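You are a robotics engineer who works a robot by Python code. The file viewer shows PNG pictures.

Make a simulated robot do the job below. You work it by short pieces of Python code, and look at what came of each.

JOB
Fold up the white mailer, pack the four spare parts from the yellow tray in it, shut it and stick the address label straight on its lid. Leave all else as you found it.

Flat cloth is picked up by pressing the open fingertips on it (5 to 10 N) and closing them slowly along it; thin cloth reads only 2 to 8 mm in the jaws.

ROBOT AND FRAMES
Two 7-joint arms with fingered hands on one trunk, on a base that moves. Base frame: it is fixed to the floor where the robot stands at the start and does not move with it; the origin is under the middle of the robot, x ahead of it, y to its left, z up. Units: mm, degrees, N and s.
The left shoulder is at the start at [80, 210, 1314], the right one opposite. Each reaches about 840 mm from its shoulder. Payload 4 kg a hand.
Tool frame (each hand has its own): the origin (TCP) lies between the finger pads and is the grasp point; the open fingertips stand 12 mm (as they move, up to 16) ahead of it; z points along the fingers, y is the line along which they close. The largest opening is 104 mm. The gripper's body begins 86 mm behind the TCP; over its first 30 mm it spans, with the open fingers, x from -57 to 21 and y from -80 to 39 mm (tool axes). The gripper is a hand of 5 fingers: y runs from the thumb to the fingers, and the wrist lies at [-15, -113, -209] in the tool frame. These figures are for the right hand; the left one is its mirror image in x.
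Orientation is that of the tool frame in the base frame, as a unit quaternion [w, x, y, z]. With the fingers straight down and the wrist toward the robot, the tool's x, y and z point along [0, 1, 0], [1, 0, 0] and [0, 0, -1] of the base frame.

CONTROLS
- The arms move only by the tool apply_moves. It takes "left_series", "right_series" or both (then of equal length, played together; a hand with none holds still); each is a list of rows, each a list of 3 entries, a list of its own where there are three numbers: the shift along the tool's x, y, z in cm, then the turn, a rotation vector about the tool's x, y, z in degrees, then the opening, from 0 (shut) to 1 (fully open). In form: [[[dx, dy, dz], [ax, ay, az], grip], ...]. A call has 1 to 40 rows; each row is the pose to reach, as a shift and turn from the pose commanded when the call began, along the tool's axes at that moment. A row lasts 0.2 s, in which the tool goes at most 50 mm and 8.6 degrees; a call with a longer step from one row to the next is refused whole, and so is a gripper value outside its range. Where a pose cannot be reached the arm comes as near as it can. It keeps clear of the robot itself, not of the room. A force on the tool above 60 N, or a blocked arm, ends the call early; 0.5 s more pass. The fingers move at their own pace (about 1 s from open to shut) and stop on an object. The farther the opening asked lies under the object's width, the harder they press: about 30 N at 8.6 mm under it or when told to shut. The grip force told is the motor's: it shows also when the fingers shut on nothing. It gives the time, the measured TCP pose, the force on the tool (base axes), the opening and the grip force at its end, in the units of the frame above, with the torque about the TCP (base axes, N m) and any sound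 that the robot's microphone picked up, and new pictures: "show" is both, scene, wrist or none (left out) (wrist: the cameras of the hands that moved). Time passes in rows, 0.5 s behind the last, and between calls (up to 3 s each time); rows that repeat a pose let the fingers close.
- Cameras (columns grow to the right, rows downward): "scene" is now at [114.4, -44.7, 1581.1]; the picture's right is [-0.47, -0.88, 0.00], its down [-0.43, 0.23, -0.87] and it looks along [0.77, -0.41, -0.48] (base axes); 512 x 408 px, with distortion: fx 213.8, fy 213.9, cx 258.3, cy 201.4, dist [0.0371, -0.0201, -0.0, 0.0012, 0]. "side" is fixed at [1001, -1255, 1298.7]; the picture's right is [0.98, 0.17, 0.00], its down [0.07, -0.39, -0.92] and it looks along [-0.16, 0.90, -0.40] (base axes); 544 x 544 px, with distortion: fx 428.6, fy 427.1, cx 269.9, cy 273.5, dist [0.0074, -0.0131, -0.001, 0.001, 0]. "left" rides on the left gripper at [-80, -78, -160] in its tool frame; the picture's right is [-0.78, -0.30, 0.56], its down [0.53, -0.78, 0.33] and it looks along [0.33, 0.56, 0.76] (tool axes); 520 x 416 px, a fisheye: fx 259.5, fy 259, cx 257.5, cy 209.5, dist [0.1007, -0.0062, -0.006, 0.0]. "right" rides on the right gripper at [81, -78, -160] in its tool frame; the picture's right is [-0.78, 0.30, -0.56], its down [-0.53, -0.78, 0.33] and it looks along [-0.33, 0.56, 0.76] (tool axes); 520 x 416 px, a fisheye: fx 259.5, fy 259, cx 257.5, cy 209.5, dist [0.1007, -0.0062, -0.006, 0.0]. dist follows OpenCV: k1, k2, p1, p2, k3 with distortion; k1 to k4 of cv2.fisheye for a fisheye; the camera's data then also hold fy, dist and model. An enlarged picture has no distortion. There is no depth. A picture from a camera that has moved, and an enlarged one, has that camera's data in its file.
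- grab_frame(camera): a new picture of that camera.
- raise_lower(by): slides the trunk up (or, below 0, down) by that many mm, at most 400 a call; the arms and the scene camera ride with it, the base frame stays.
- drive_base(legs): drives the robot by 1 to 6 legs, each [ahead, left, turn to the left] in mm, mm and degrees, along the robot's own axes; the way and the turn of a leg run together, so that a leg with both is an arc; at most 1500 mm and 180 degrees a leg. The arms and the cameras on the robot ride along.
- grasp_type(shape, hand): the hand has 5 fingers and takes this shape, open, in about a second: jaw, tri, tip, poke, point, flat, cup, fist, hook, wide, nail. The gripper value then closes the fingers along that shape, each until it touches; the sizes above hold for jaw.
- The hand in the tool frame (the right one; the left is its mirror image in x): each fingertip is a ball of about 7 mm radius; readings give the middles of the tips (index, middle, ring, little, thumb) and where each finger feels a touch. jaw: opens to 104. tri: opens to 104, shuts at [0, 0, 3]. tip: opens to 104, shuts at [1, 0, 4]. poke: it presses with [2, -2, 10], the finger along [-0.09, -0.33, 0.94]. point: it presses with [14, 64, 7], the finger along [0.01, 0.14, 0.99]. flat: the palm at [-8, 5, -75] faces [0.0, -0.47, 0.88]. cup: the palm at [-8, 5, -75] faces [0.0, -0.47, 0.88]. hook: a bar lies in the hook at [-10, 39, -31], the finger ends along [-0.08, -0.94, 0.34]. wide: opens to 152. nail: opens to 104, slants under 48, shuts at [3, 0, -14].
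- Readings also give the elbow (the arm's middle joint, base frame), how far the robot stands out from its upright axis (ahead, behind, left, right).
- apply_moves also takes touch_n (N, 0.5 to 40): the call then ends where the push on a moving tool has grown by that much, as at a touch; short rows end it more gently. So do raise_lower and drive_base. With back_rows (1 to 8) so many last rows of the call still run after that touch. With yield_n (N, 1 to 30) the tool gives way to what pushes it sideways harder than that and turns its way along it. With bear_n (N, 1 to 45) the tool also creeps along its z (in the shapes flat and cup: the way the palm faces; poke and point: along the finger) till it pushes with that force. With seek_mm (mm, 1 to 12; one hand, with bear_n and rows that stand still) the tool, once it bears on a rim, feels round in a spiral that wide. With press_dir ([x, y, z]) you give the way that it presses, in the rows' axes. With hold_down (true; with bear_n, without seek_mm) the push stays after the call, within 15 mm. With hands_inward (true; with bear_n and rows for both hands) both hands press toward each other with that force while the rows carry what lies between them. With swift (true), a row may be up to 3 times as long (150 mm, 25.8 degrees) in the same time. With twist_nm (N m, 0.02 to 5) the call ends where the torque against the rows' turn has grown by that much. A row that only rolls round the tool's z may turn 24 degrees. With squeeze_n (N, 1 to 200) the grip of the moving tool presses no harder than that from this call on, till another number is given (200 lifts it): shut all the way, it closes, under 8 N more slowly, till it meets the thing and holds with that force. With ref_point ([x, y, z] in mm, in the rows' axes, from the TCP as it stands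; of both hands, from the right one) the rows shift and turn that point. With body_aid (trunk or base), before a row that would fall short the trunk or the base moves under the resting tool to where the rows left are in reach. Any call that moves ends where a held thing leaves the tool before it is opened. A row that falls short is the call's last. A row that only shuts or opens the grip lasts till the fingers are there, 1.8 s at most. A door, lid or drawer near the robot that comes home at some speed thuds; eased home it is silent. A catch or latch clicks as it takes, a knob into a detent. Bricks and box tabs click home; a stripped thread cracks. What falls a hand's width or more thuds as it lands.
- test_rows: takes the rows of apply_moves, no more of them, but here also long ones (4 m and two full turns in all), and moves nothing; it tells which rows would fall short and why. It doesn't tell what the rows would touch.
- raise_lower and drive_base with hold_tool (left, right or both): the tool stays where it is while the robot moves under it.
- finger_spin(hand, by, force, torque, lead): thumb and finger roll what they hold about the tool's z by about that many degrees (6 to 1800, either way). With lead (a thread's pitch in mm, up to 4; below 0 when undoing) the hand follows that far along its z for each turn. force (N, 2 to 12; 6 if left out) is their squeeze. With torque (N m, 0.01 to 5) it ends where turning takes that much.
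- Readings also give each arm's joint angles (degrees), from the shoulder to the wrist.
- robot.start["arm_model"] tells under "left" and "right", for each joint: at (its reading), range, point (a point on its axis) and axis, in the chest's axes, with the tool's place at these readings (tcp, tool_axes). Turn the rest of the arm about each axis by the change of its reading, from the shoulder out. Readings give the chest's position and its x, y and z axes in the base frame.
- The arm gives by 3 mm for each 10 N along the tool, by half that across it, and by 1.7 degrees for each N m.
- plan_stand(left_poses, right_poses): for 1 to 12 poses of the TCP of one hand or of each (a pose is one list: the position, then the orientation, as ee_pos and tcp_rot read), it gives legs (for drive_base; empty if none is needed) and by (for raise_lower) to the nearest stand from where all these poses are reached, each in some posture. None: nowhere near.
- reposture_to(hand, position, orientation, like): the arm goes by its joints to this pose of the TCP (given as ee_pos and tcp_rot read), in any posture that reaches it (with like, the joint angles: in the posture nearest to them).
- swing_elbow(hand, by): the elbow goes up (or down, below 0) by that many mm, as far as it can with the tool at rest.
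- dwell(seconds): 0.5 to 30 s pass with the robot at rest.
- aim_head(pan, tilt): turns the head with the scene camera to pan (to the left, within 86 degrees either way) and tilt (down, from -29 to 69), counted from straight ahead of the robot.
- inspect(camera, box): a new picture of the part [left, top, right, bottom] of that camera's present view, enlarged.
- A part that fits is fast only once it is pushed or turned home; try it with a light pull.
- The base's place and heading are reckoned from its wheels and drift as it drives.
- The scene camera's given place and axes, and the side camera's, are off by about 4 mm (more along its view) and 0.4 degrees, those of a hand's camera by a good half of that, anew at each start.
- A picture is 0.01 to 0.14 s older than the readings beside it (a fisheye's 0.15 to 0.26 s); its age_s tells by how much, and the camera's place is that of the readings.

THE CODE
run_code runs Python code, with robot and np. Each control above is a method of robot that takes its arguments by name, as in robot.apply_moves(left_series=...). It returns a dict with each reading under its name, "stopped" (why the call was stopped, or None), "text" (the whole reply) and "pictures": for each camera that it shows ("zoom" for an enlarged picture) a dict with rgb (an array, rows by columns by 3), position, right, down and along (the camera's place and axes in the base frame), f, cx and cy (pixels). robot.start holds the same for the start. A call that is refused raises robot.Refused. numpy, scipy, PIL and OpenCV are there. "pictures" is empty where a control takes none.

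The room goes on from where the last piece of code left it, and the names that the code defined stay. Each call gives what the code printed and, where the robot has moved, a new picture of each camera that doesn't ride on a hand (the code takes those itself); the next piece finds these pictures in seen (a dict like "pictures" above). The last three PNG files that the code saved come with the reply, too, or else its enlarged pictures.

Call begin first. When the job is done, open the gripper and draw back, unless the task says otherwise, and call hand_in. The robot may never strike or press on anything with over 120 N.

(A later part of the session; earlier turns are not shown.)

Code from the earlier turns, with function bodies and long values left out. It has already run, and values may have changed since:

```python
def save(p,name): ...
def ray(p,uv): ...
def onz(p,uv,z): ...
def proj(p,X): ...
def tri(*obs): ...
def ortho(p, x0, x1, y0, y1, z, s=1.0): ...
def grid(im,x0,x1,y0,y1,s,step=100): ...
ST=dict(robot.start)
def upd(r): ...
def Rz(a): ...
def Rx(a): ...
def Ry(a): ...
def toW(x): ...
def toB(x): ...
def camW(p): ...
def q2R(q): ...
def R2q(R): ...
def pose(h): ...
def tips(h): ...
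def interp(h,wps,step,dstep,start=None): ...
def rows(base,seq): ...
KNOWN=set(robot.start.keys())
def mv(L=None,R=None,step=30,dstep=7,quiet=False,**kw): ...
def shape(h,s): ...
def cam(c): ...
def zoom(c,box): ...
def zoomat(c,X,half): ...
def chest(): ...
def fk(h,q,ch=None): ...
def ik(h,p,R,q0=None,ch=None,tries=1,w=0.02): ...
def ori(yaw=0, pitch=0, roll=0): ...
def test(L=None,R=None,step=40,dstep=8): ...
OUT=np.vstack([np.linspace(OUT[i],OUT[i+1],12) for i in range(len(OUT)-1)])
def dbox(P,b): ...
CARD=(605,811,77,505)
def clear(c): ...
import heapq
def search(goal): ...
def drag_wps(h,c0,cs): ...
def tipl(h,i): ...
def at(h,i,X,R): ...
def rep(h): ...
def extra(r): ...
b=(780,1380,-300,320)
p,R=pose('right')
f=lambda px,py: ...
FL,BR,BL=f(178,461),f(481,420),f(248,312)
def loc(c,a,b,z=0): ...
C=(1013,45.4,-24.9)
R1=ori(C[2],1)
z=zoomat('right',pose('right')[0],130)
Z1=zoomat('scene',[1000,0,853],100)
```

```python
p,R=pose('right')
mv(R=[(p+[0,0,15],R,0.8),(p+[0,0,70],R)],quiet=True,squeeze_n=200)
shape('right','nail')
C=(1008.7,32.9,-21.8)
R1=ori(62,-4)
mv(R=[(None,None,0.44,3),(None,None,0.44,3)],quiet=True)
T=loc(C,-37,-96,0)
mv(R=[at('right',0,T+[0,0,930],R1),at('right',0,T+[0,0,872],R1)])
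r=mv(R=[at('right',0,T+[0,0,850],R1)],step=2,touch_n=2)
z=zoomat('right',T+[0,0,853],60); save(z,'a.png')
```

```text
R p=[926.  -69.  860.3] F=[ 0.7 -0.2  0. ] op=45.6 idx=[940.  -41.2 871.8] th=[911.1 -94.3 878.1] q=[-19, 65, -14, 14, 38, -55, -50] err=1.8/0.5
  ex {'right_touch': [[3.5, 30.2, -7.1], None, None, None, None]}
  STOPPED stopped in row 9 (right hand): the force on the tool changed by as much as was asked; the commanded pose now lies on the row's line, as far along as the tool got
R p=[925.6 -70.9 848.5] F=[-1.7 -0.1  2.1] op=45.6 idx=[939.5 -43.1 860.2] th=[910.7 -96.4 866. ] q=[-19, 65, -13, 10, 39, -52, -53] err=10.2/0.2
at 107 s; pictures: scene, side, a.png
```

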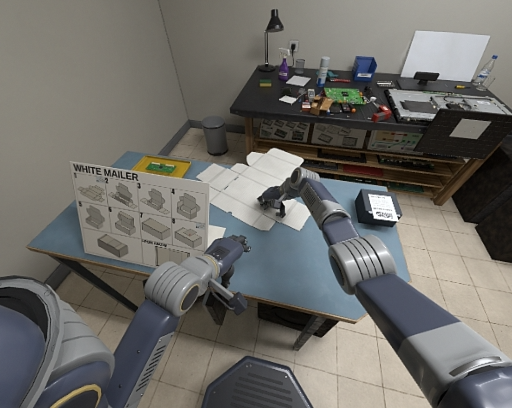

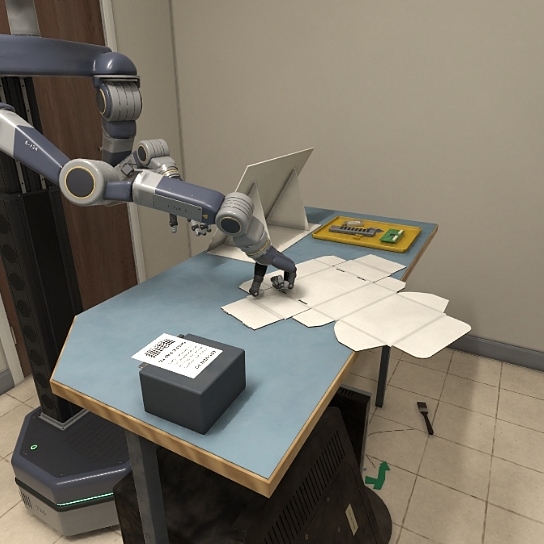

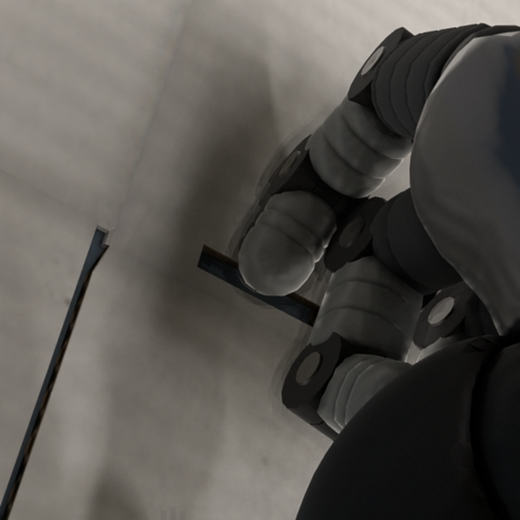

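```python
p,R=pose('right')
d=Rz(C[2])@np.array([0,-1.,0])
r=mv(R=[(p+40*d,R)],step=4,bear_n=3)
z=zoomat('right',tips('right')[0],60); save(z,'a.png')
Z1=zoomat('scene',[1000,0,853],100)
save(grid(ortho(Z1,*b,853,1.2),*b,1.2,50),'c.png')
```

```text
ex {'right_touch': [[5.0, 26.9, -6.3], None, None, None, None]}
R p=[ 911.1 -107.6  848.8] F=[0.7 0.7 2.3] op=46.2 idx=[924.9 -79.7 860.5] th=[ 896.2 -133.   866.3] q=[-13, 55, -14, 30, 36, -61, -49] err=0.7/0.0
at 109 s; pictures: scene, side, a.png, c.png
```

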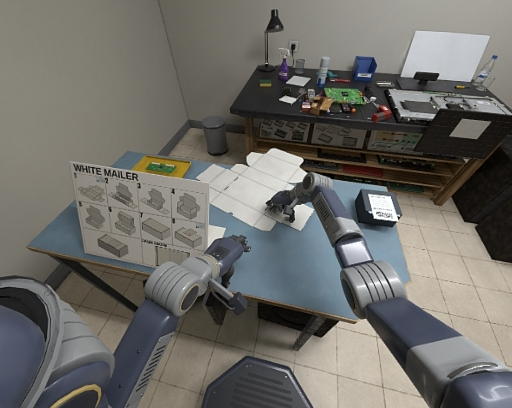

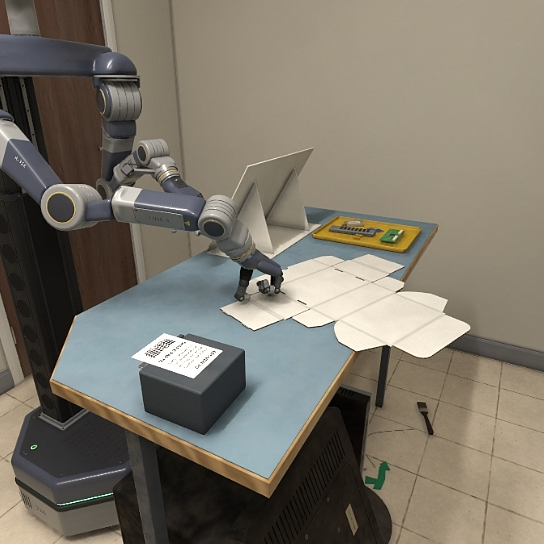

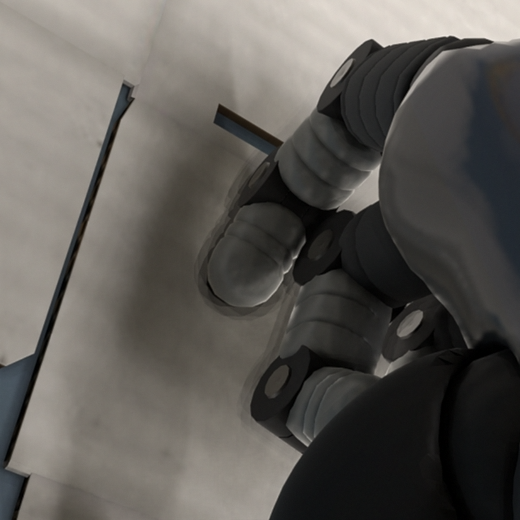

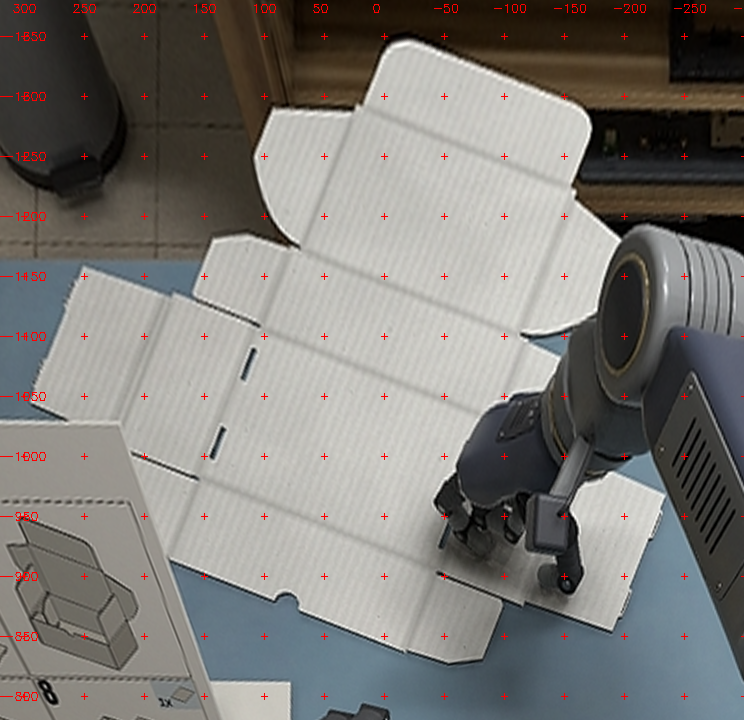

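```python
C=(1006.5,30.2,-21.6)
R1=ori(68,5)
p,R=pose('right')
T=loc(C,0,-273,0)
mv(R=[(p+[0,0,25],R),at('right',4,T+[0,0,885],R1)])
RL=ori(8,0)
PL=loc(C,-25,-72,0)
q,e=ik('left',PL+[0,0,866],RL); print(q,e,fk('left',q)[2][[3,5]])
q,e=ik('left',PL+[-100,0,930],RL); print(q,e,fk('left',q)[2][[3,5]])
print(fk('left',ST['left_joint angles'])[2][[3,5]])
mv(L=[([760,-50,930],RL,0.4)])
print(fk('left',ST['left_joint angles'])[2][[3,5]])
```

```text
R p=[ 917.6 -195.8  870.7] F=[-0.1  0.3 -0.1] op=45.8 idx=[ 927.7 -168.7  887.1] th=[ 904.7 -224.9  883.5] q=[-1, 50, -9, 39, 46, -70, -69] err=2.4/0.1
[-13.5  42.9   5.7  52.2 -15.8 -59.7  19.8] 0.025583713068743314 [[ 548.7   17.1 1029.7]
 [ 842.3  -28.5 1075.2]]
[-18.9  29.    7.3  87.  -15.4 -80.4  17.2] 0.013951833459697619 [[ 485.2   19.5  991.1]
 [ 742.3  -28.5 1139.2]]
[[ 245.5  107.   990.4]
 [ 498.3   34.8 1136.3]]
L p=[758.5 -47.8 931.6] F=[-0.1  0.1  0.1] op=46.5 idx=[788.9 -49.1 927.2] th=[731.9 -53.2 929.2] q=[-23, 14, 1, 107, -18, -88, 25] err=3.1/0.3
[[ 415.    40.5  968.6]
 [ 642.8  -51.2 1142.1]]
at 112 s; pictures: scene, side
```

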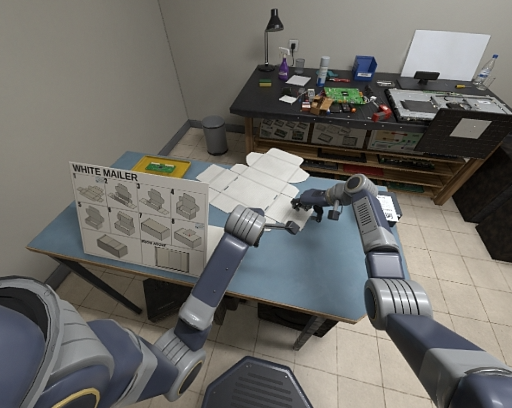

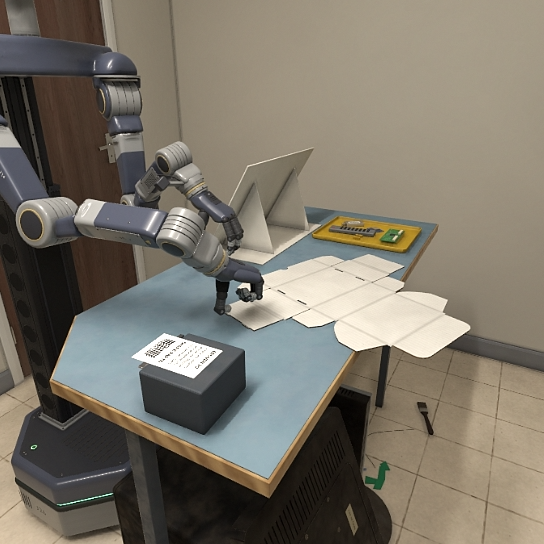

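```python
mv(L=[(PL+[0,0,900],RL),(PL+[0,0,878],RL)],quiet=True)
mv(L=[(PL+[0,0,850],RL)],step=3,touch_n=3,quiet=True)
mv(L=[(None,None,None,8)],bear_n=12,hold_down=True)
mv(R=[at('right',4,T+[0,0,868],R1)],quiet=True)
r=mv(R=[at('right',4,T+[0,0,848],R1)],step=2,touch_n=2)
p,R=pose('right'); bdir=Rz(C[2])@np.array([0,1.,0])
r=mv(R=[(p+20*bdir,R)],step=2,bear_n=2)
print(rep('left'))
z=zoomat('right',tips('right')[4],60); save(z,'a.png')
z=zoomat('side',tips('right')[4],45); save(z,'b.png')
```

```text
STOPPED stopped in row 6 (left hand): the force on the tool changed by as much as was asked; the commanded pose now lies on the row's line, as far along as the tool got
  ex {'left_mean force': [-1.25, 0.84, 10.94], 'left_still pressing with': 12, 'left_touch': [[-9.8, 28.9, 12.2], None, None, None, [-3.1, -34.6, 12.3]], 'right_mean force': [-0.04, 0.09, 0.1]}
L p=[958.3 -28.9 864.5] F=[-3.5  0.8 14.1] op=41.3 idx=[987.  -31.1 860.8] th=[928.5 -33.4 861.2] q=[-13, 42, 4, 53, -15, -59, 20] err=2.8/0.3
  ex {'left_still pressing with': 12, 'left_touch': [None, [11.2, 26.0, 12.0], None, None, [-4.3, -31.5, 12.6]], 'right_touch': [None, None, None, None, [-3.1, -33.0, -7.3]]}
  STOPPED stopped in row 7 (right hand): the force on the tool changed by as much as was asked; the commanded pose now lies on the row's line, as far along as the tool got
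R p=[ 919.4 -193.4  845.5] F=[-0.4  0.1  1. ] op=45.4 idx=[ 929.5 -166.3  861.9] th=[ 906.5 -222.5  858.3] q=[-2, 51, -9, 33, 47, -67, -73] err=10.3/0.2
  ex {'left_still pressing with': 12, 'left_touch': [None, [7.1, 26.1, 10.5], None, None, [-1.6, -30.1, 10.9]], 'right_touch': [None, None, None, None, [-1.4, -27.4, -7.1]]}
R p=[ 926.2 -180.9  847.6] F=[-2.4 -9.8  2. ] op=46.9 idx=[ 936.2 -153.7  863.8] th=[ 913.1 -211.2  859.2] q=[-4, 54, -8, 28, 47, -64, -73] err=6.5/0.4
L p=[958.7 -29.8 863.5] F=[-3.1  0.9 12.6] op=42.1 idx=[985.6 -32.3 859.7] th=[931.5 -32.2 861.2] q=[-13, 42, 4, 52, -15, -59, 20]
at 124 s; pictures: scene, side, a.png, b.png
```

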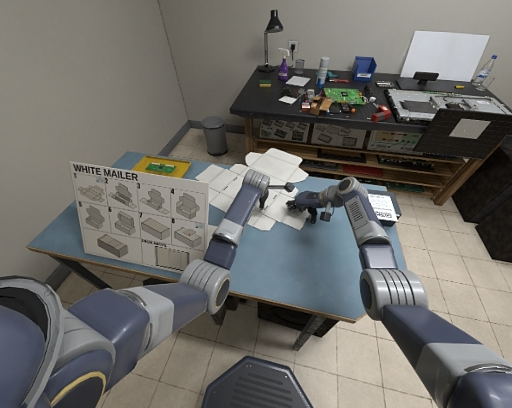

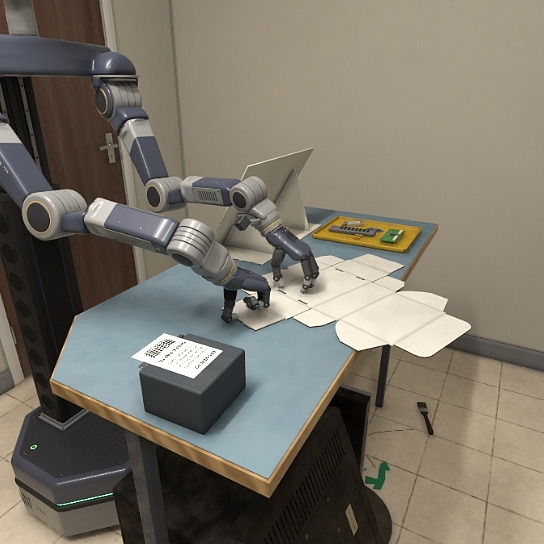

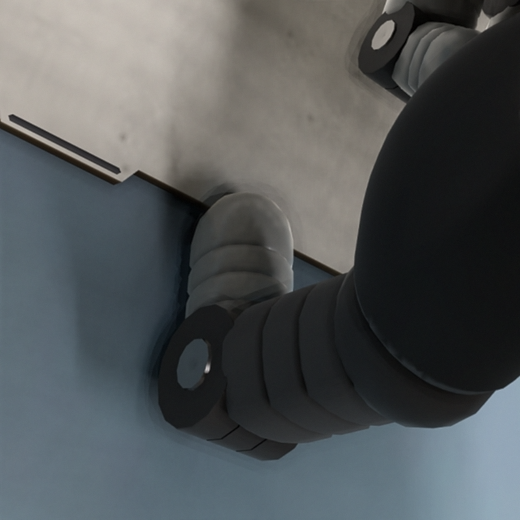

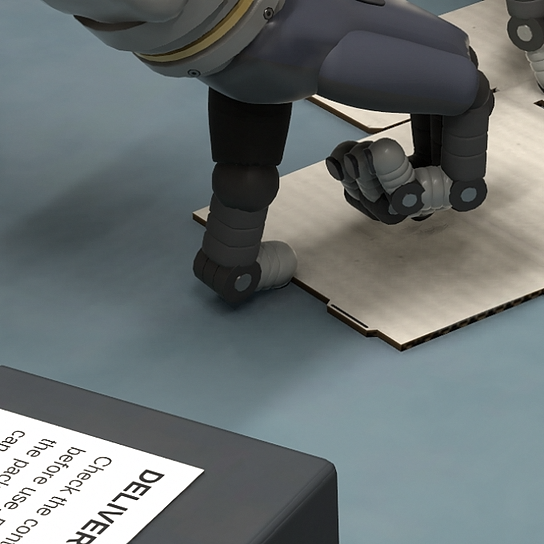

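```python
p,R=pose('right')
r=mv(R=[(p+[0,0,20]+0.5*bdir,R)],step=2.5)
z=zoomat('right',tips('right')[4],60); save(z,'a.png')
z=zoomat('side',tips('right')[4]+[20,30,0],55); save(z,'b.png')
```

```text
ex {'left_still pressing with': 12, 'left_touch': [[-9.8, 25.2, 12.3], [10.0, 24.2, 10.9], None, None, [-5.4, -24.1, 10.7]], 'right_touch': [None, None, None, None, [-2.7, -25.3, -6.7]]}
R p=[ 927.3 -179.   866.7] F=[ 0.1 -3.9 -0.3] op=44.9 idx=[ 937.4 -151.9  883.1] th=[ 914.5 -207.4  879.4] q=[-3, 53, -9, 33, 46, -67, -70] err=1.9/0.4
at 126 s; pictures: scene, side, a.png, b.png
```

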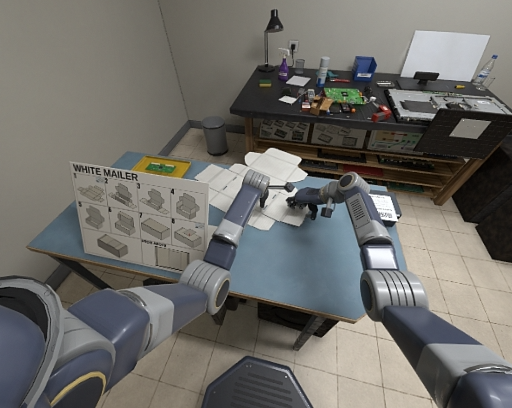

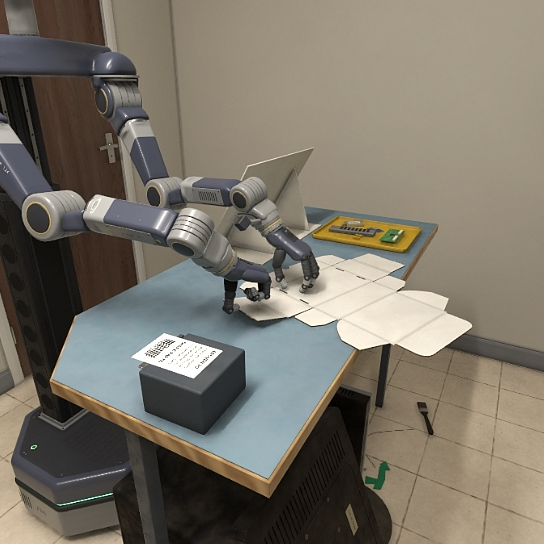

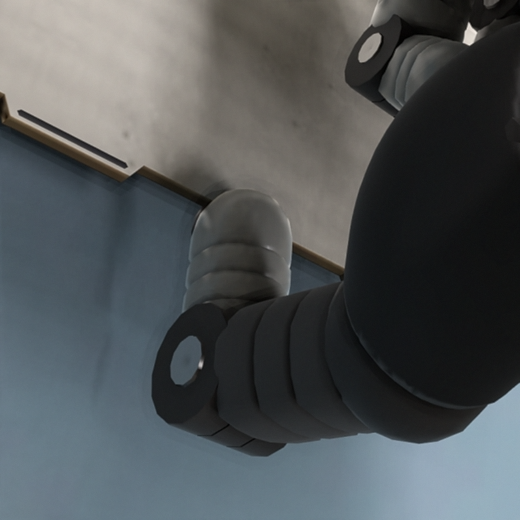

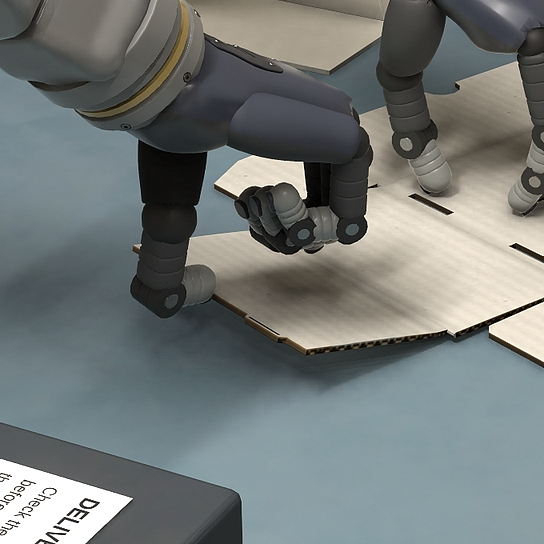

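```python
p,R=pose('right'); up=np.array([0,0,1.])
def arc(r,t): t=np.radians(t); return r*(1-np.cos(t))*bdir+r*np.sin(t)*up
w=[(p+arc(66,t)-arc(66,18),R) for t in range(22,51,4)]
r=mv(R=w)
za=zoomat('side',tips('right')[4]+[20,30,-20],55)
p,R=pose('right')
r=mv(R=[(p-25*bdir+[0,0,20],R),(p-60*bdir+[0,0,60],R)],step=8)
zb=zoomat('side',loc(C,0,-200,880),55); save(np.hstack([za['rgb'],zb['rgb']]),'b.png')
```

```text
ex {'left_still pressing with': 12, 'left_touch': [[-10.4, 25.2, 12.1], [10.5, 24.9, 11.8], None, None, [-3.7, -25.0, 12.0]], 'right_touch': [None, None, None, None, [-2.0, -25.4, -6.3]]}
R p=[ 934.4 -158.9  898.3] F=[-2.8 -5.3  4.3] op=45.9 idx=[ 944.6 -131.8  914.6] th=[ 921.5 -189.   910.6] q=[-5, 56, -9, 33, 45, -69, -65] err=1.9/0.2
  ex {'left_still pressing with': 12, 'left_touch': [[-10.2, 25.1, 12.0], [11.3, 23.8, 10.3], None, None, [-3.8, -24.9, 11.3]]}
R p=[ 913.1 -213.2  957.6] F=[ 0.3 -1.1 -0.1] op=45.2 idx=[ 923.2 -186.1  974. ] th=[ 899.8 -241.1  970.6] q=[2, 53, -9, 52, 44, -83, -60] err=1.9/0.1
at 131 s; pictures: scene, side, b.png
```

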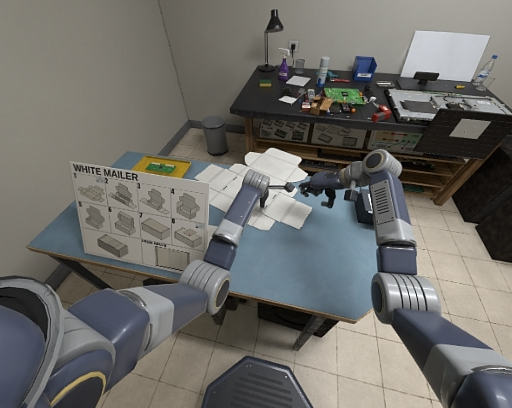

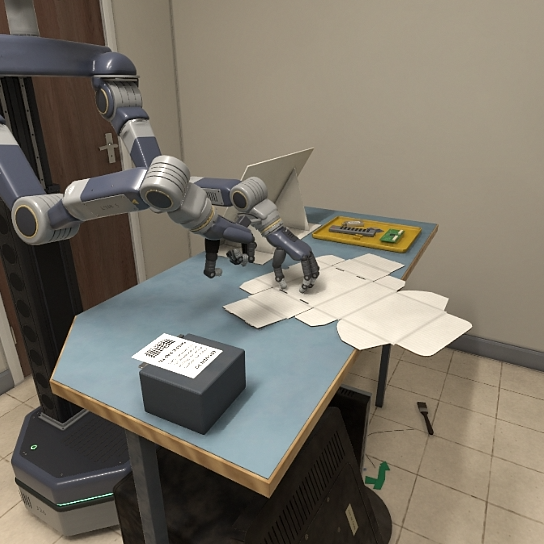

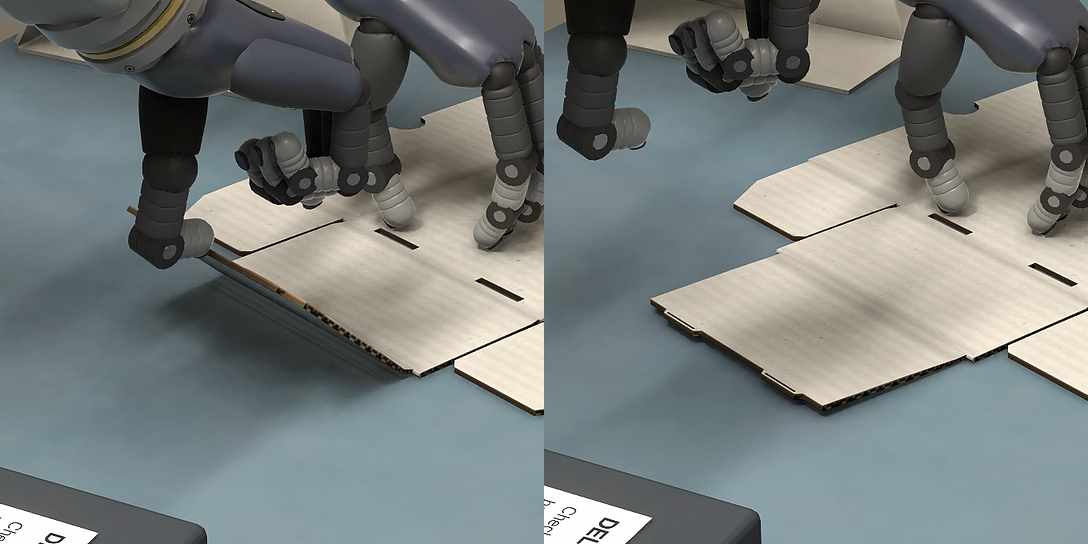

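```python
def extra(r):
    o={}
    for k,v in r.items():
        if k in KNOWN or v in (None,[],'') or 'allow a turn' in k or k.startswith('stopped in') or 'mean force' in k or 'still press' in k: continue
        if k.endswith('_touch'): o[k[0]+'T']=''.join(n for n,t in zip('IMRLT',v) if t)
        else: o[k]=v
    return o
T=loc(C,0,-273,0)
mv(R=[at('right',4,T+[0,0,900],R1),at('right',4,T+[0,0,866],R1)],quiet=True)
r=mv(R=[at('right',4,T+[0,0,848],R1)],step=2,touch_n=1.5)
p,R=pose('right')
r=mv(R=[(p+20*bdir+[0,0,0.5],R)],step=1.5,touch_n=5)
p,R=pose('right')
w=[(p+arc(66,t)-arc(66,4)+1.5*bdir,R) for t in range(8,61,4)]
r=mv(R=w)
za=zoomat('side',loc(C,0,-200,880),55); save(za,'a.png')
```

```text
ex {'lT': 'IMT', 'rT': 'T'}
  STOPPED stopped in row 6 (right hand): the force on the tool changed by as much as was asked; the commanded pose now lies on the row's line, as far along as the tool got
R p=[ 918.5 -195.4  846.3] F=[ 1.  -1.1  1.2] op=45.8 idx=[ 928.4 -168.3  862.7] th=[ 905.5 -224.7  859.2] q=[-2, 50, -8, 34, 46, -67, -73] err=11.3/0.2
  ex {'lT': 'IMT', 'rT': 'T'}
R p=[ 926.6 -178.   847. ] F=[-0.8 -3.4  0.4] op=46.9 idx=[ 936.5 -150.9  863.4] th=[ 913.3 -208.3  858.1] q=[-4, 53, -8, 29, 46, -64, -73] err=1.4/0.2
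  ex {'lT': 'IMT', 'rT': 'T'}
R p=[ 938.  -148.1  904.5] F=[-6.3 -7.9 11.8] op=44.7 idx=[ 947.9 -120.9  920.8] th=[ 924.9 -176.6  916.3] q=[-7, 58, -9, 31, 44, -68, -65] err=5.5/0.3
at 140 s; pictures: scene, side, a.png
```

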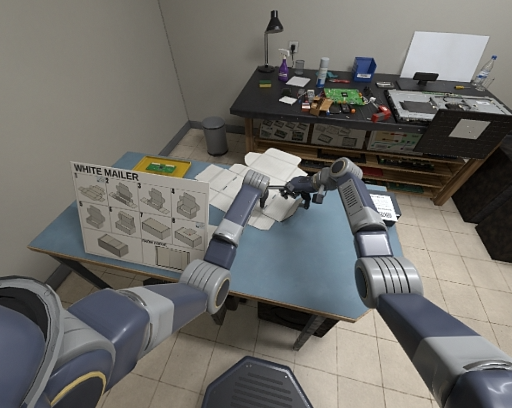

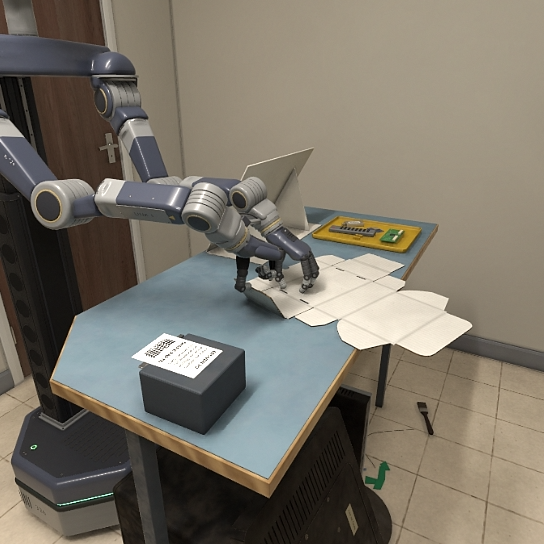

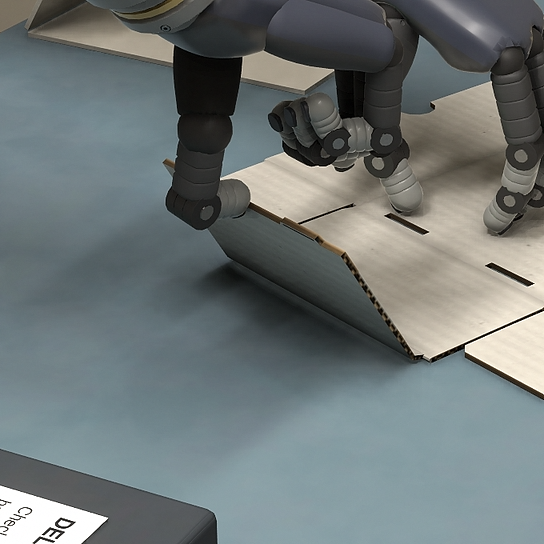

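```python
p,R=pose('right')
r=mv(R=[(p+[0,0,3.5],R,0.44,2),(p+[0,0,9],R,0.3,4),(p+[0,0,11],R,0.15,4),(p+[0,0,11],R,0.1,2)])
za=zoomat('side',loc(C,0,-200,880),55)
zb=zoomat('scene',tips('right')[4],45); save(zb,'b.png'); save(za,'a.png')
```

```text
ex {'lT': 'IMT', 'rT': 'T'}
  STOPPED stopped in row 12 (right hand): the held thing left the tool; the commanded pose is now the measured one
R p=[ 939.3 -145.3  910.1] F=[-0.3 -1.  -0.1] op=9.4 idx=[ 940.8 -133.9  924.2] th=[ 930.1 -158.6  922.5] q=[-7, 58, -9, 32, 44, -68, -64] err=6.2/0.4
at 145 s; pictures: scene, side, b.png, a.png
```

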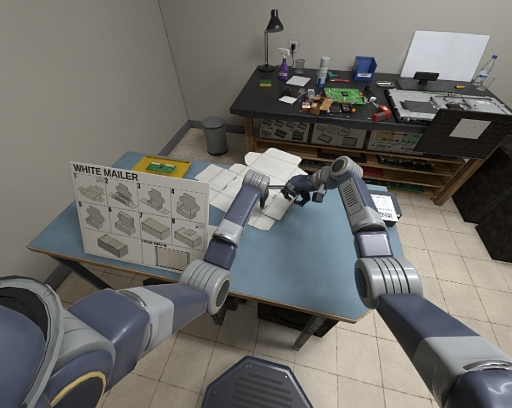

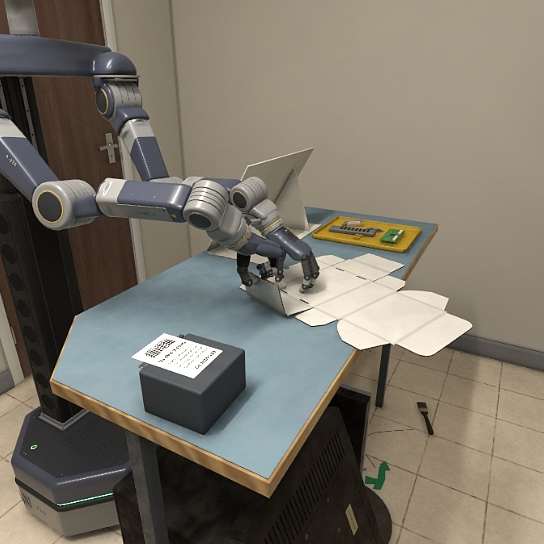

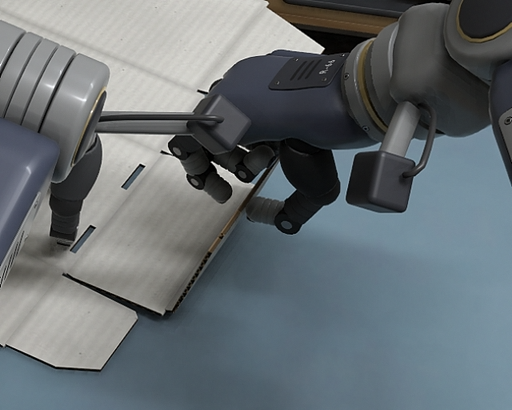

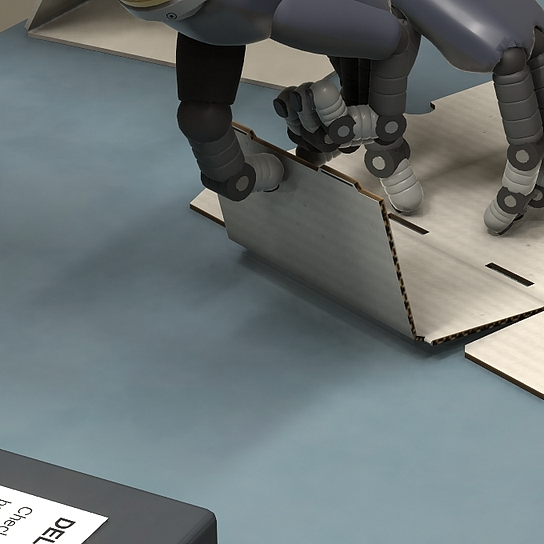

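```python
p,R=pose('right')
r=mv(R=[(p+[0,0,-3],R,0.0,2),(None,None,0,4)],squeeze_n=20)
pl,Rl=pose('left')
mv(L=[(pl+[0,0,30],Rl),([760,-30,950],Rl),([650,-20,960],ori(-15,10))],quiet=True)
r=mv(R=drag_wps('right',C,[(1000,-30,-21.6),(970,-70,-18)]),step=10,dstep=2)
b=(700,1340,-440,240)
Z1=zoomat('scene',[980,-80,853],110)
save(grid(ortho(Z1,*b,853,1.2),*b,1.2,50),'c.png')
```

```text
ex {'lT': 'IMT', 'rT': 'IT'}
R p=[ 938.3 -144.6  907.3] F=[1.4 0.  0.4] op=2.1 idx=[ 937.8 -138.4  922.7] th=[ 932.3 -151.6  922.8] q=[-7, 58, -8, 32, 44, -68, -65] err=1.2/0.3
L p=[647.8 -20.  955.8] F=[-0.  -0.5  0.2] op=41.0 idx=[672.9 -33.2 956.3] th=[620.  -13.1 947.8] q=[-17, -17, 5, 136, 3, -72, -2] err=4.7/0.9
  ex {'rT': 'IT'}
R p=[ 912.3 -248.9  905.5] F=[0.5 0.5 0.9] op=2.1 idx=[ 911.5 -242.9  920.9] th=[ 906.8 -256.4  921. ] q=[5, 51, -7, 44, 46, -81, -73] err=2.1/0.5
at 153 s; pictures: scene, side, c.png
```

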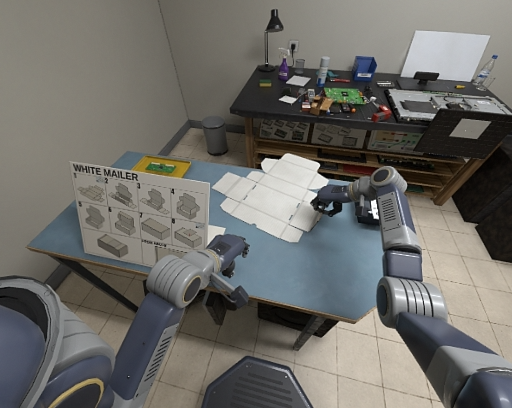

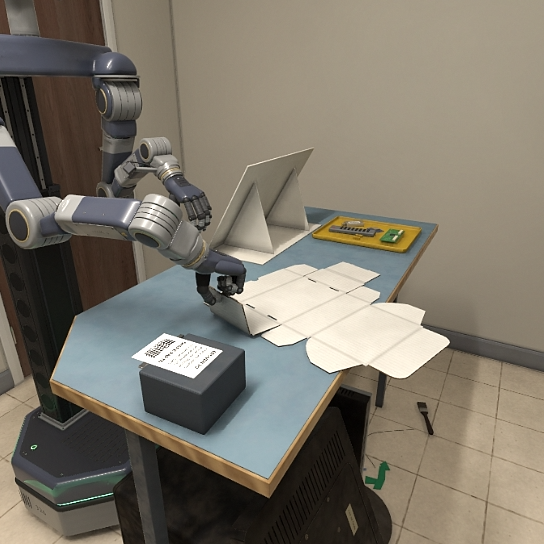

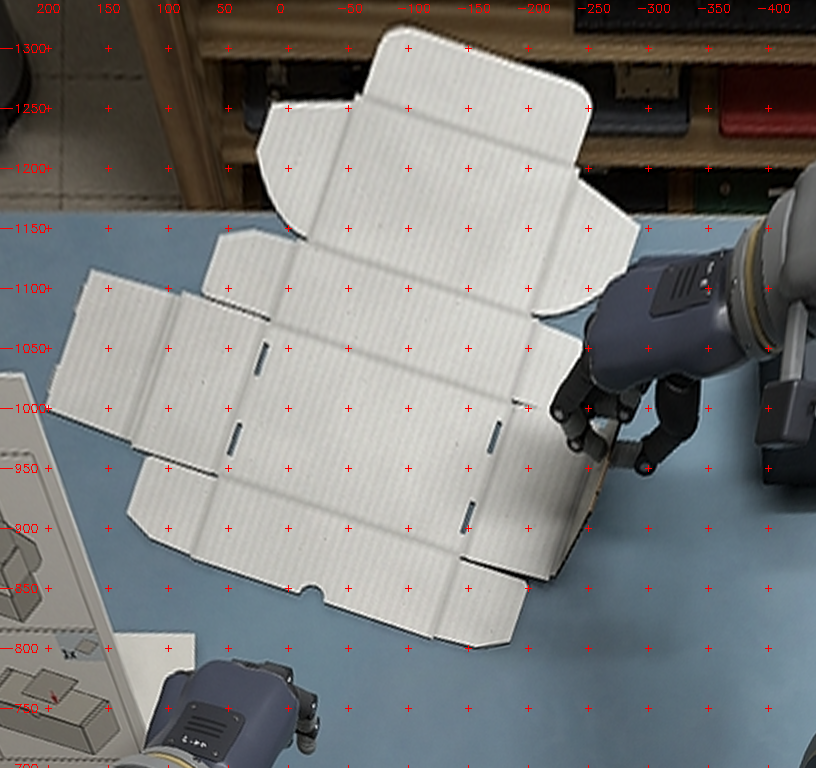

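```python
OUT0=OUT.copy(); OUT[:,1]=np.maximum(OUT[:,1],-210)
DISP=(905,1050,-520,-393)
path=np.array([(975,-64,-18.4),(900,-140,-8),(860,-185,0),(800,-215,8),(760,-245,15),(735,-262,20)],float)
for i in range(len(path)-1):
    print([clear(path[i]+(path[i+1]-path[i])*t) for t in(0,.33,.66,1)])
C=(975.2,-64.4,-18.4)
w=drag_wps('right',C,path[1:3]); test(R=w)
for p_,R_ in drag_wps('right',C,path[1:]): print(p_,ik('right',p_,R_))
```

```text
[[58, 109, 134], [36, 84, 158], [22, 60, 184], [38, 36, 211]]
[[38, 36, 211], [31, 23, 228], [10, 10, 246], [4, 0, 262]]
[[4, 0, 262], [15, 0, 269], [23, 0, 277], [30, 10, 289]]
[[30, 10, 289], [37, 15, 302], [46, 20, 317], [56, 18, 335]]
[[56, 18, 335], [62, 17, 346], [68, 18, 358], [75, 18, 365]]
every row is in reach
right fingertips at the last pose, as now bent (base frame): [[685.0, -634.0, 923.0], [692.0, -651.0, 966.0], [707.0, -659.0, 973.0], [718.0, -664.0, 977.0], [681.0, -649.0, 923.0]]
[ 871.4 -332.8  905.5] (array([ 15.2,  50.6,  -7.6,  44.1,  48.6, -94.6, -88.3]), np.float64(0.002870113722087311))
[ 858.6 -379.9  905.5] (array([  19.8,   55.1,   -8.7,   36.3,   48.9, -100.7, -100.1]), np.float64(0.00649407509425101))
[ 825.7 -408.2  905.5] (array([  23.8,   53.7,  -10.8,   39. ,   48.9, -108.3, -107.4]), np.float64(0.006646240931481895))
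[ 809.1 -433.7  905.5] (array([  27.3,   55.7,  -16.3,   36. ,   51.2, -112. , -115. ]), np.float64(0.009385589100974675))
[ 800.3 -445.7  905.5] (array([  31.2,   58.2,  -29. ,   33.7,   60.8, -112. , -118.7]), np.float64(0.016078471121589177))
at 153 s; pictures: scene, side
```

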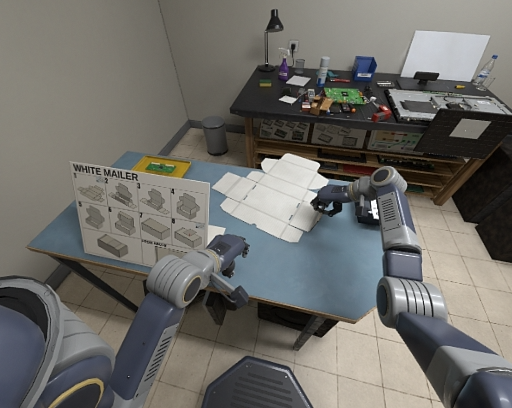

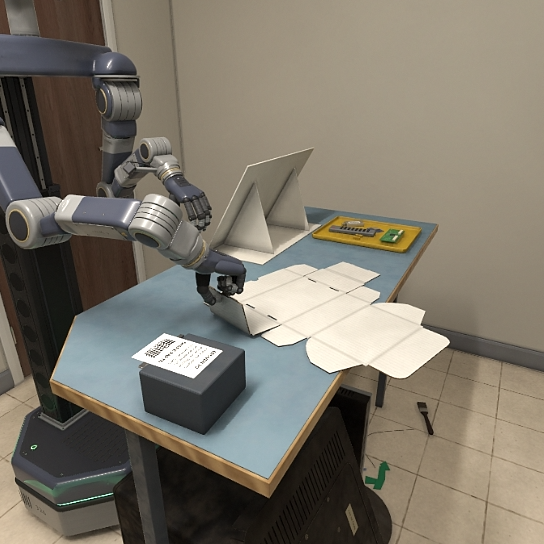

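```python
DISP=(938,1050,-520,-393);LAB=(905,1025,-492,-410)
WING=np.c_[np.linspace(-64,64,9),np.full(9,-210)]
def clear(c):
    Rr=Rz(c[2])[:2,:2].T;P=OUT@Rr+c[:2]; return [round(dbox(P,b)) for b in(CARD,DISP)]+[round(dbox(WING@Rr+c[:2],LAB))]
def search(st,goal):
    cache={}
    def cl(n):
        if n not in cache: cache[n]=min(clear(np.array([st[0]+n[0]*8,st[1]+n[1]*8,st[2]+n[2]*2.])))
        return cache[n]
    g=tuple(int(round(x)) for x in((goal[0]-st[0])/8,(goal[1]-st[1])/8,(goal[2]-st[2])/2))
    pq=[(0,(0,0,0),None)];par={}
    while pq:
        c,n,p=heapq.heappop(pq)
        if n in par: continue
        par[n]=p
        if n==g: break
        for d in[(-1,0,0),(0,-1,0),(0,0,1),(-1,-1,0),(-1,0,1),(-1,-1,1),(0,-1,1)]:
            m=(n[0]+d[0],n[1]+d[1],n[2]+d[2])
            if m[0]<g[0] or m[1]<g[1] or m[2]>g[2] or m in par: continue
            k=cl(m)
            if k<4: continue
            heapq.heappush(pq,(c+np.linalg.norm(d)*(1+(30/k)**4),m,n))
    out=[];n=g
    while n is not None: out.append((st[0]+n[0]*8,st[1]+n[1]*8,round(st[2]+n[2]*2,1),cl(n))); n=par[n]
    return out[::-1]
P=search((975,-64,-18.4),(735,-262,20)); print(P)
```

```text
[(975, -64, -18.4, 58), (975, -72, -18.4, 61), (975, -80, -18.4, 63), (967, -88, -18.4, 58), (959, -96, -18.4, 53), (951, -104, -18.4, 49), (943, -112, -18.4, 44), (935, -120, -18.4, 40), (927, -128, -18.4, 38), (919, -136, -18.4, 40), (911, -144, -16.4, 36), (903, -144, -16.4, 34), (895, -152, -14.4, 35), (887, -152, -12.4, 38), (879, -152, -12.4, 39), (871, -160, -10.4, 33), (863, -168, -10.4, 28), (863, -176, -10.4, 20), (855, -184, -8.4, 17), (855, -192, -6.4, 10), (847, -200, -4.4, 10), (839, -200, -4.4, 15), (831, -200, -2.4, 17), (823, -200, -0.4, 19), (815, -208, -0.4, 21), (807, -208, 1.6, 26), (799, -208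, 1.6, 27), (791, -208, 1.6, 26), (783, -216, 3.6, 30), (775, -216, 5.6, 30), (767, -224, 7.6, 35), (759, -224, 9.6, 36), (751, -232, 11.6, 41), (743, -240, 13.6, 43), (735, -248, 15.6, 44), (735, -256, 17.6, 40), (735, -264, 19.6, 35)]
at 153 s; pictures: none, as the robot has not moved
```

```python
r=mv(R=drag_wps('right',C,[(965,-90,-18.4),(919,-136,-18),(895,-150,-14),(871,-160,-10.4)]),step=10,dstep=1.5)
def top(b,s=1.2,z=853,c='scene',name='c.png',half=None,step=50):
    X=np.array([(b[0]+b[1])/2,(b[2]+b[3])/2,z]); p=cam(c)
    uv=proj(p,np.array([[b[i],b[j],z] for i in(0,1) for j in(2,3)]))
    H,Wd=p['rgb'].shape[:2]
    lo=np.maximum(uv.min(0),0);hi=np.minimum(uv.max(0),[Wd,H])
    Z=zoom(c,[lo[0],lo[1],hi[0],hi[1]])
    im=grid(ortho(Z,*b,z,s),*b,s,step)
    if name: save(im,name)
    return Z,im
b=(660,1240,-540,160); _=top(b)
```

```text
ex {'rT': 'IT'}
R p=[ 836.  -351.3  908.4] F=[ 0.4 -0.2  0. ] op=2.1 idx=[ 834.4 -345.4  923.8] th=[ 831.6 -359.4  924. ] q=[19, 42, -7, 59, 48, -100, -84] err=3.3/0.3
at 156 s; pictures: scene, side, c.png
```

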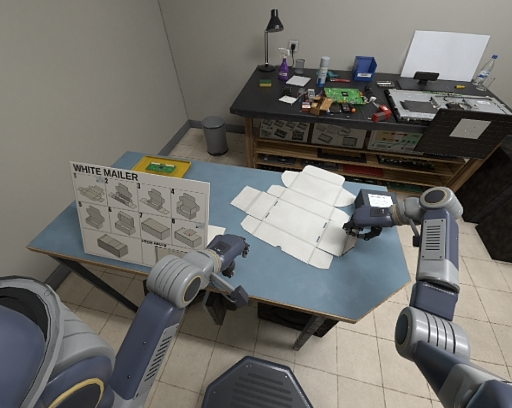

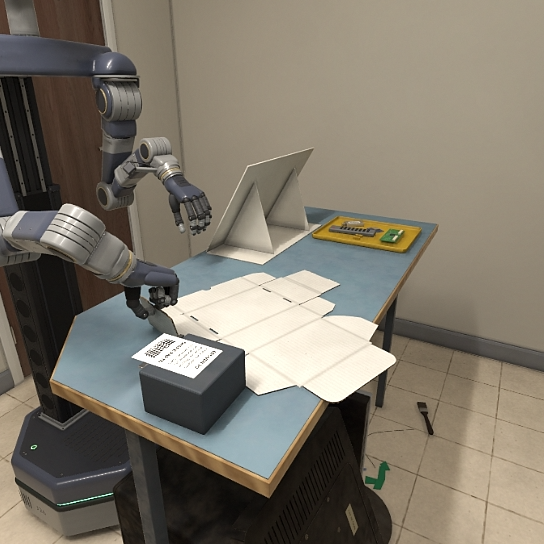

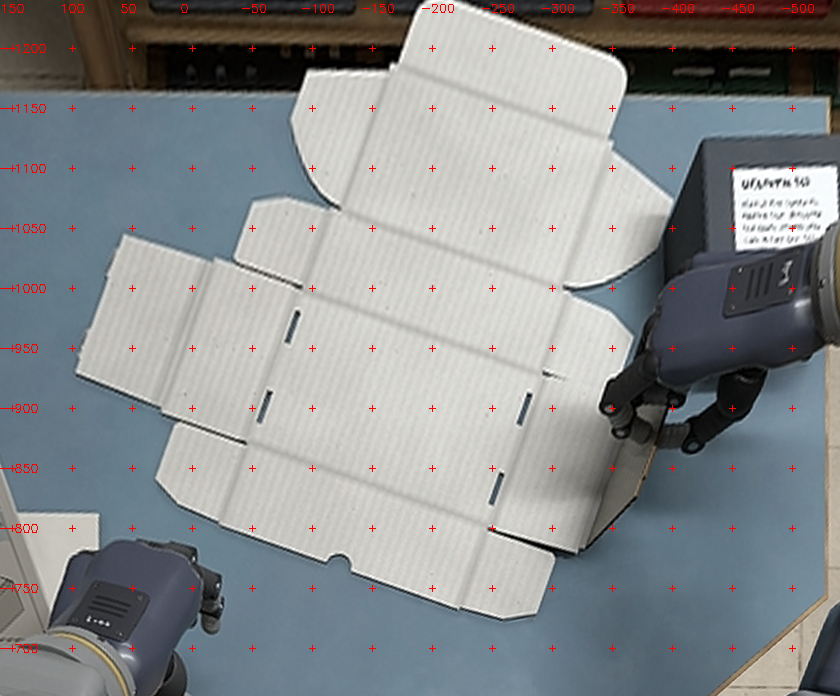

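```python
def slots_pose(px,b,s=1.2):
    # px: left-near,left-far,right-near,right-far slot centres
    P=np.array([[b[1]-y/s,b[3]-x/s] for x,y in px]); c=P.mean(0); d=(P[0]+P[1]-P[2]-P[3])/2
    return (round(c[0],1),round(c[1],1),round(np.degrees(np.arctan2(d[1],d[0]))-90,1))
C=slots_pose([(265,406),(293,327),(497,489),(525,409)],b); print(C)
mv(L=[([740,-40,950],ori(0,-5))],quiet=True)
shape('left','nail'); mv(L=[(None,None,0.44,3),(None,None,0.44,3)],quiet=True)
RL=ori(0,-5); T=loc(C,73,205,0); print(T)
w=at('left',0,T+[0,0,865],RL); q,e=ik('left',*w); print(q,e,fk('left',q)[2][[3,5]])
```

```text
(np.float64(900.2), np.float64(-169.2), np.float64(-19.6))
[1037.7   -0.6    0. ]
[ -5.5  59.3   3.7  22.9  -6.2 -50.2   5.5] 0.047887019747532206 [[ 612.8   37.  1093.2]
 [ 911.9   16.  1071.7]]
at 161 s; pictures: scene, side
```

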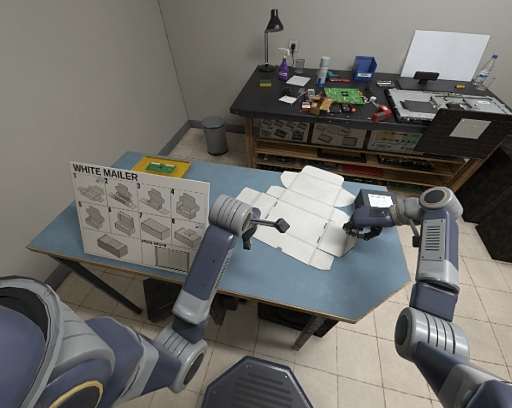

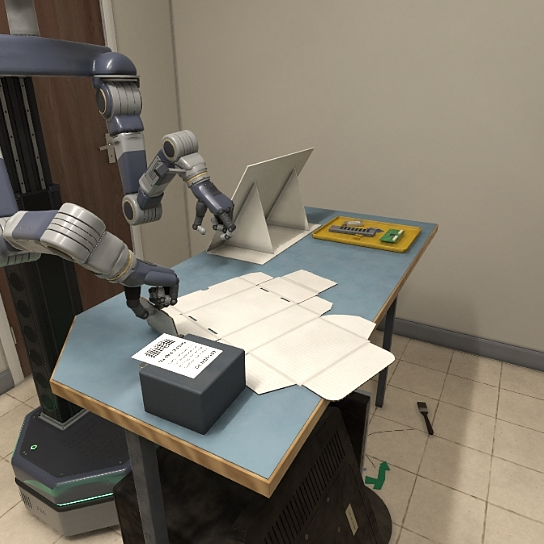

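```python
CP=np.array([[611+160*t,78+v,850+268*t] for t in np.linspace(0,1,30) for v in np.linspace(0,420,30)])
def cardgap(h,q=None):
    p,R,pts=fk(h,ST[h+'_joint angles'] if q is None else q)
    S=np.vstack([np.linspace(pts[1],pts[3],10),np.linspace(pts[3],pts[5],15),np.linspace(pts[5],p+R@[0,0,-40],10)])
    d=np.linalg.norm(S[:,None]-CP[None],axis=2).min(1); return [round(d[:10].min()),round(d[10:25].min()),round(d[25:].min())]
RL=ori(15,-5); T=loc(C,73,197,0)
w=at('left',0,T+[0,0,865],RL); q,e=ik('left',*w); print(q,e,cardgap('left',q))
mv(L=[at('left',0,[850,-30,920],RL)],quiet=True); print(cardgap('left'))
mv(L=[at('left',0,T+[0,0,900],RL),at('left',0,T+[0,0,868],RL)],quiet=True); print(cardgap('left'))
r=mv(L=[at('left',0,T+[0,0,848],RL)],step=2,touch_n=1.5)
z=zoomat('left',tips('left')[0],80); save(z,'a.png')
```

```text
[ -9.   60.1   0.1  21.3 -15.9 -52.7  30.5] 0.05245606092108617 [136, 76, 178]
[197, 133, 122]
[139, 79, 176]
  ex {'lT': 'I', 'rT': 'IT'}
  STOPPED stopped in row 8 (left hand): the force on the tool changed by as much as was asked; the commanded pose now lies on the row's line, as far along as the tool got
L p=[1005.   -15.7  845.8] F=[-0.6 -0.2  0.7] op=46.0 idx=[1035.2   -9.1  857.5] th=[976.5 -23.7 863.6] q=[-10, 59, 3, 22, -18, -52, 30] err=9.5/0.3
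at 167 s; pictures: scene, side, a.png
```

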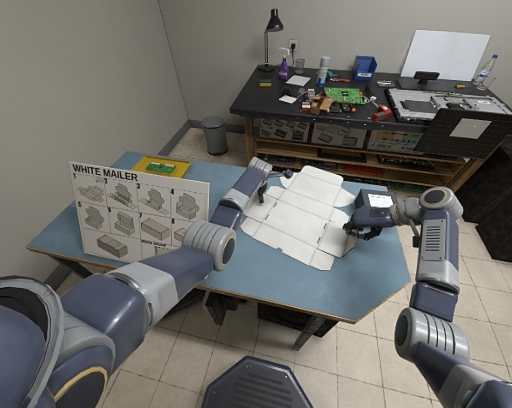

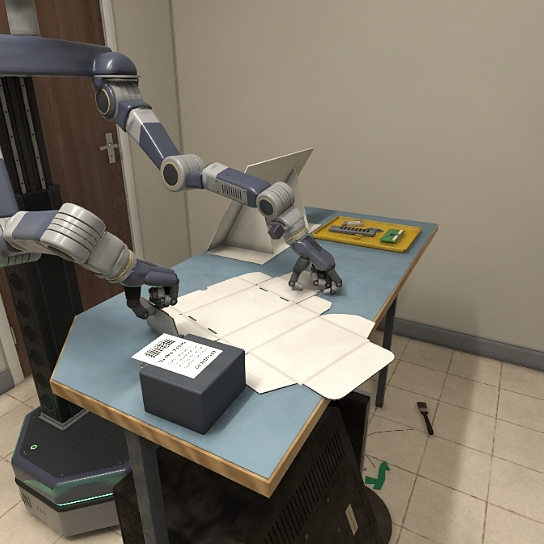

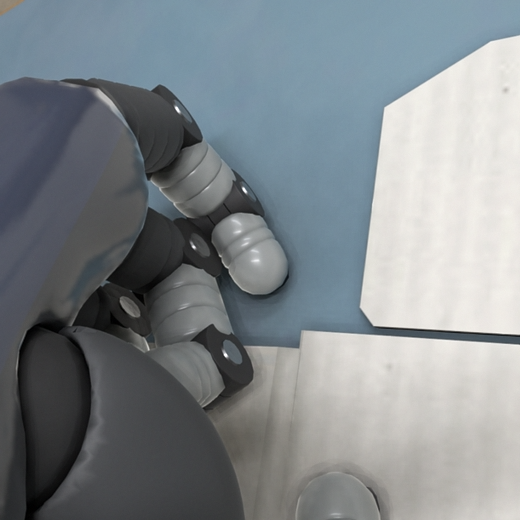

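```python
pr,Rr=pose('right'); lr=Rz(-C[2])@(pr-[C[0],C[1],0]); print(lr)
zl=tips('left')[0][2]-0.7
def both(cs,hd,n=4):
    L=[at('left',0,loc(c,66,197,zl),RL)+(None,n) for c in cs]
    R=[(loc(c,*lr),Rz(h)@Rr,None,n) for c,h in zip(cs,hd)]
    return mv(L=L,R=R,step=50)
r=both([C,(886,-162,-15),(870,-167,-11.5),(861,-178,-9.5),(853,-191,-6.6),(838,-199,-4)],[0,0,0,1,3,6])
b=(620,1200,-540,160); _=top(b)
```

```text
[   0.5 -195.   907.2]
  ex {'lT': 'I', 'rT': 'IT'}
L p=[886.1 -12.5 846.9] F=[-0.1 -0.1 -0.7] op=45.6 idx=[916.4  -6.1 858.6] th=[857.6 -20.4 864.7] q=[-13, 31, 4, 68, -15, -70, 26] err=2.4/0.3
R p=[ 824.2 -391.7  907.7] F=[ 0.2 -0.7  0.8] op=0.4 idx=[ 820.6 -385.8  922.8] th=[ 822.7 -400.6  922.1] q=[23, 45, -8, 55, 48, -105, -93] err=2.0/0.4
at 173 s; pictures: scene, side, c.png
```

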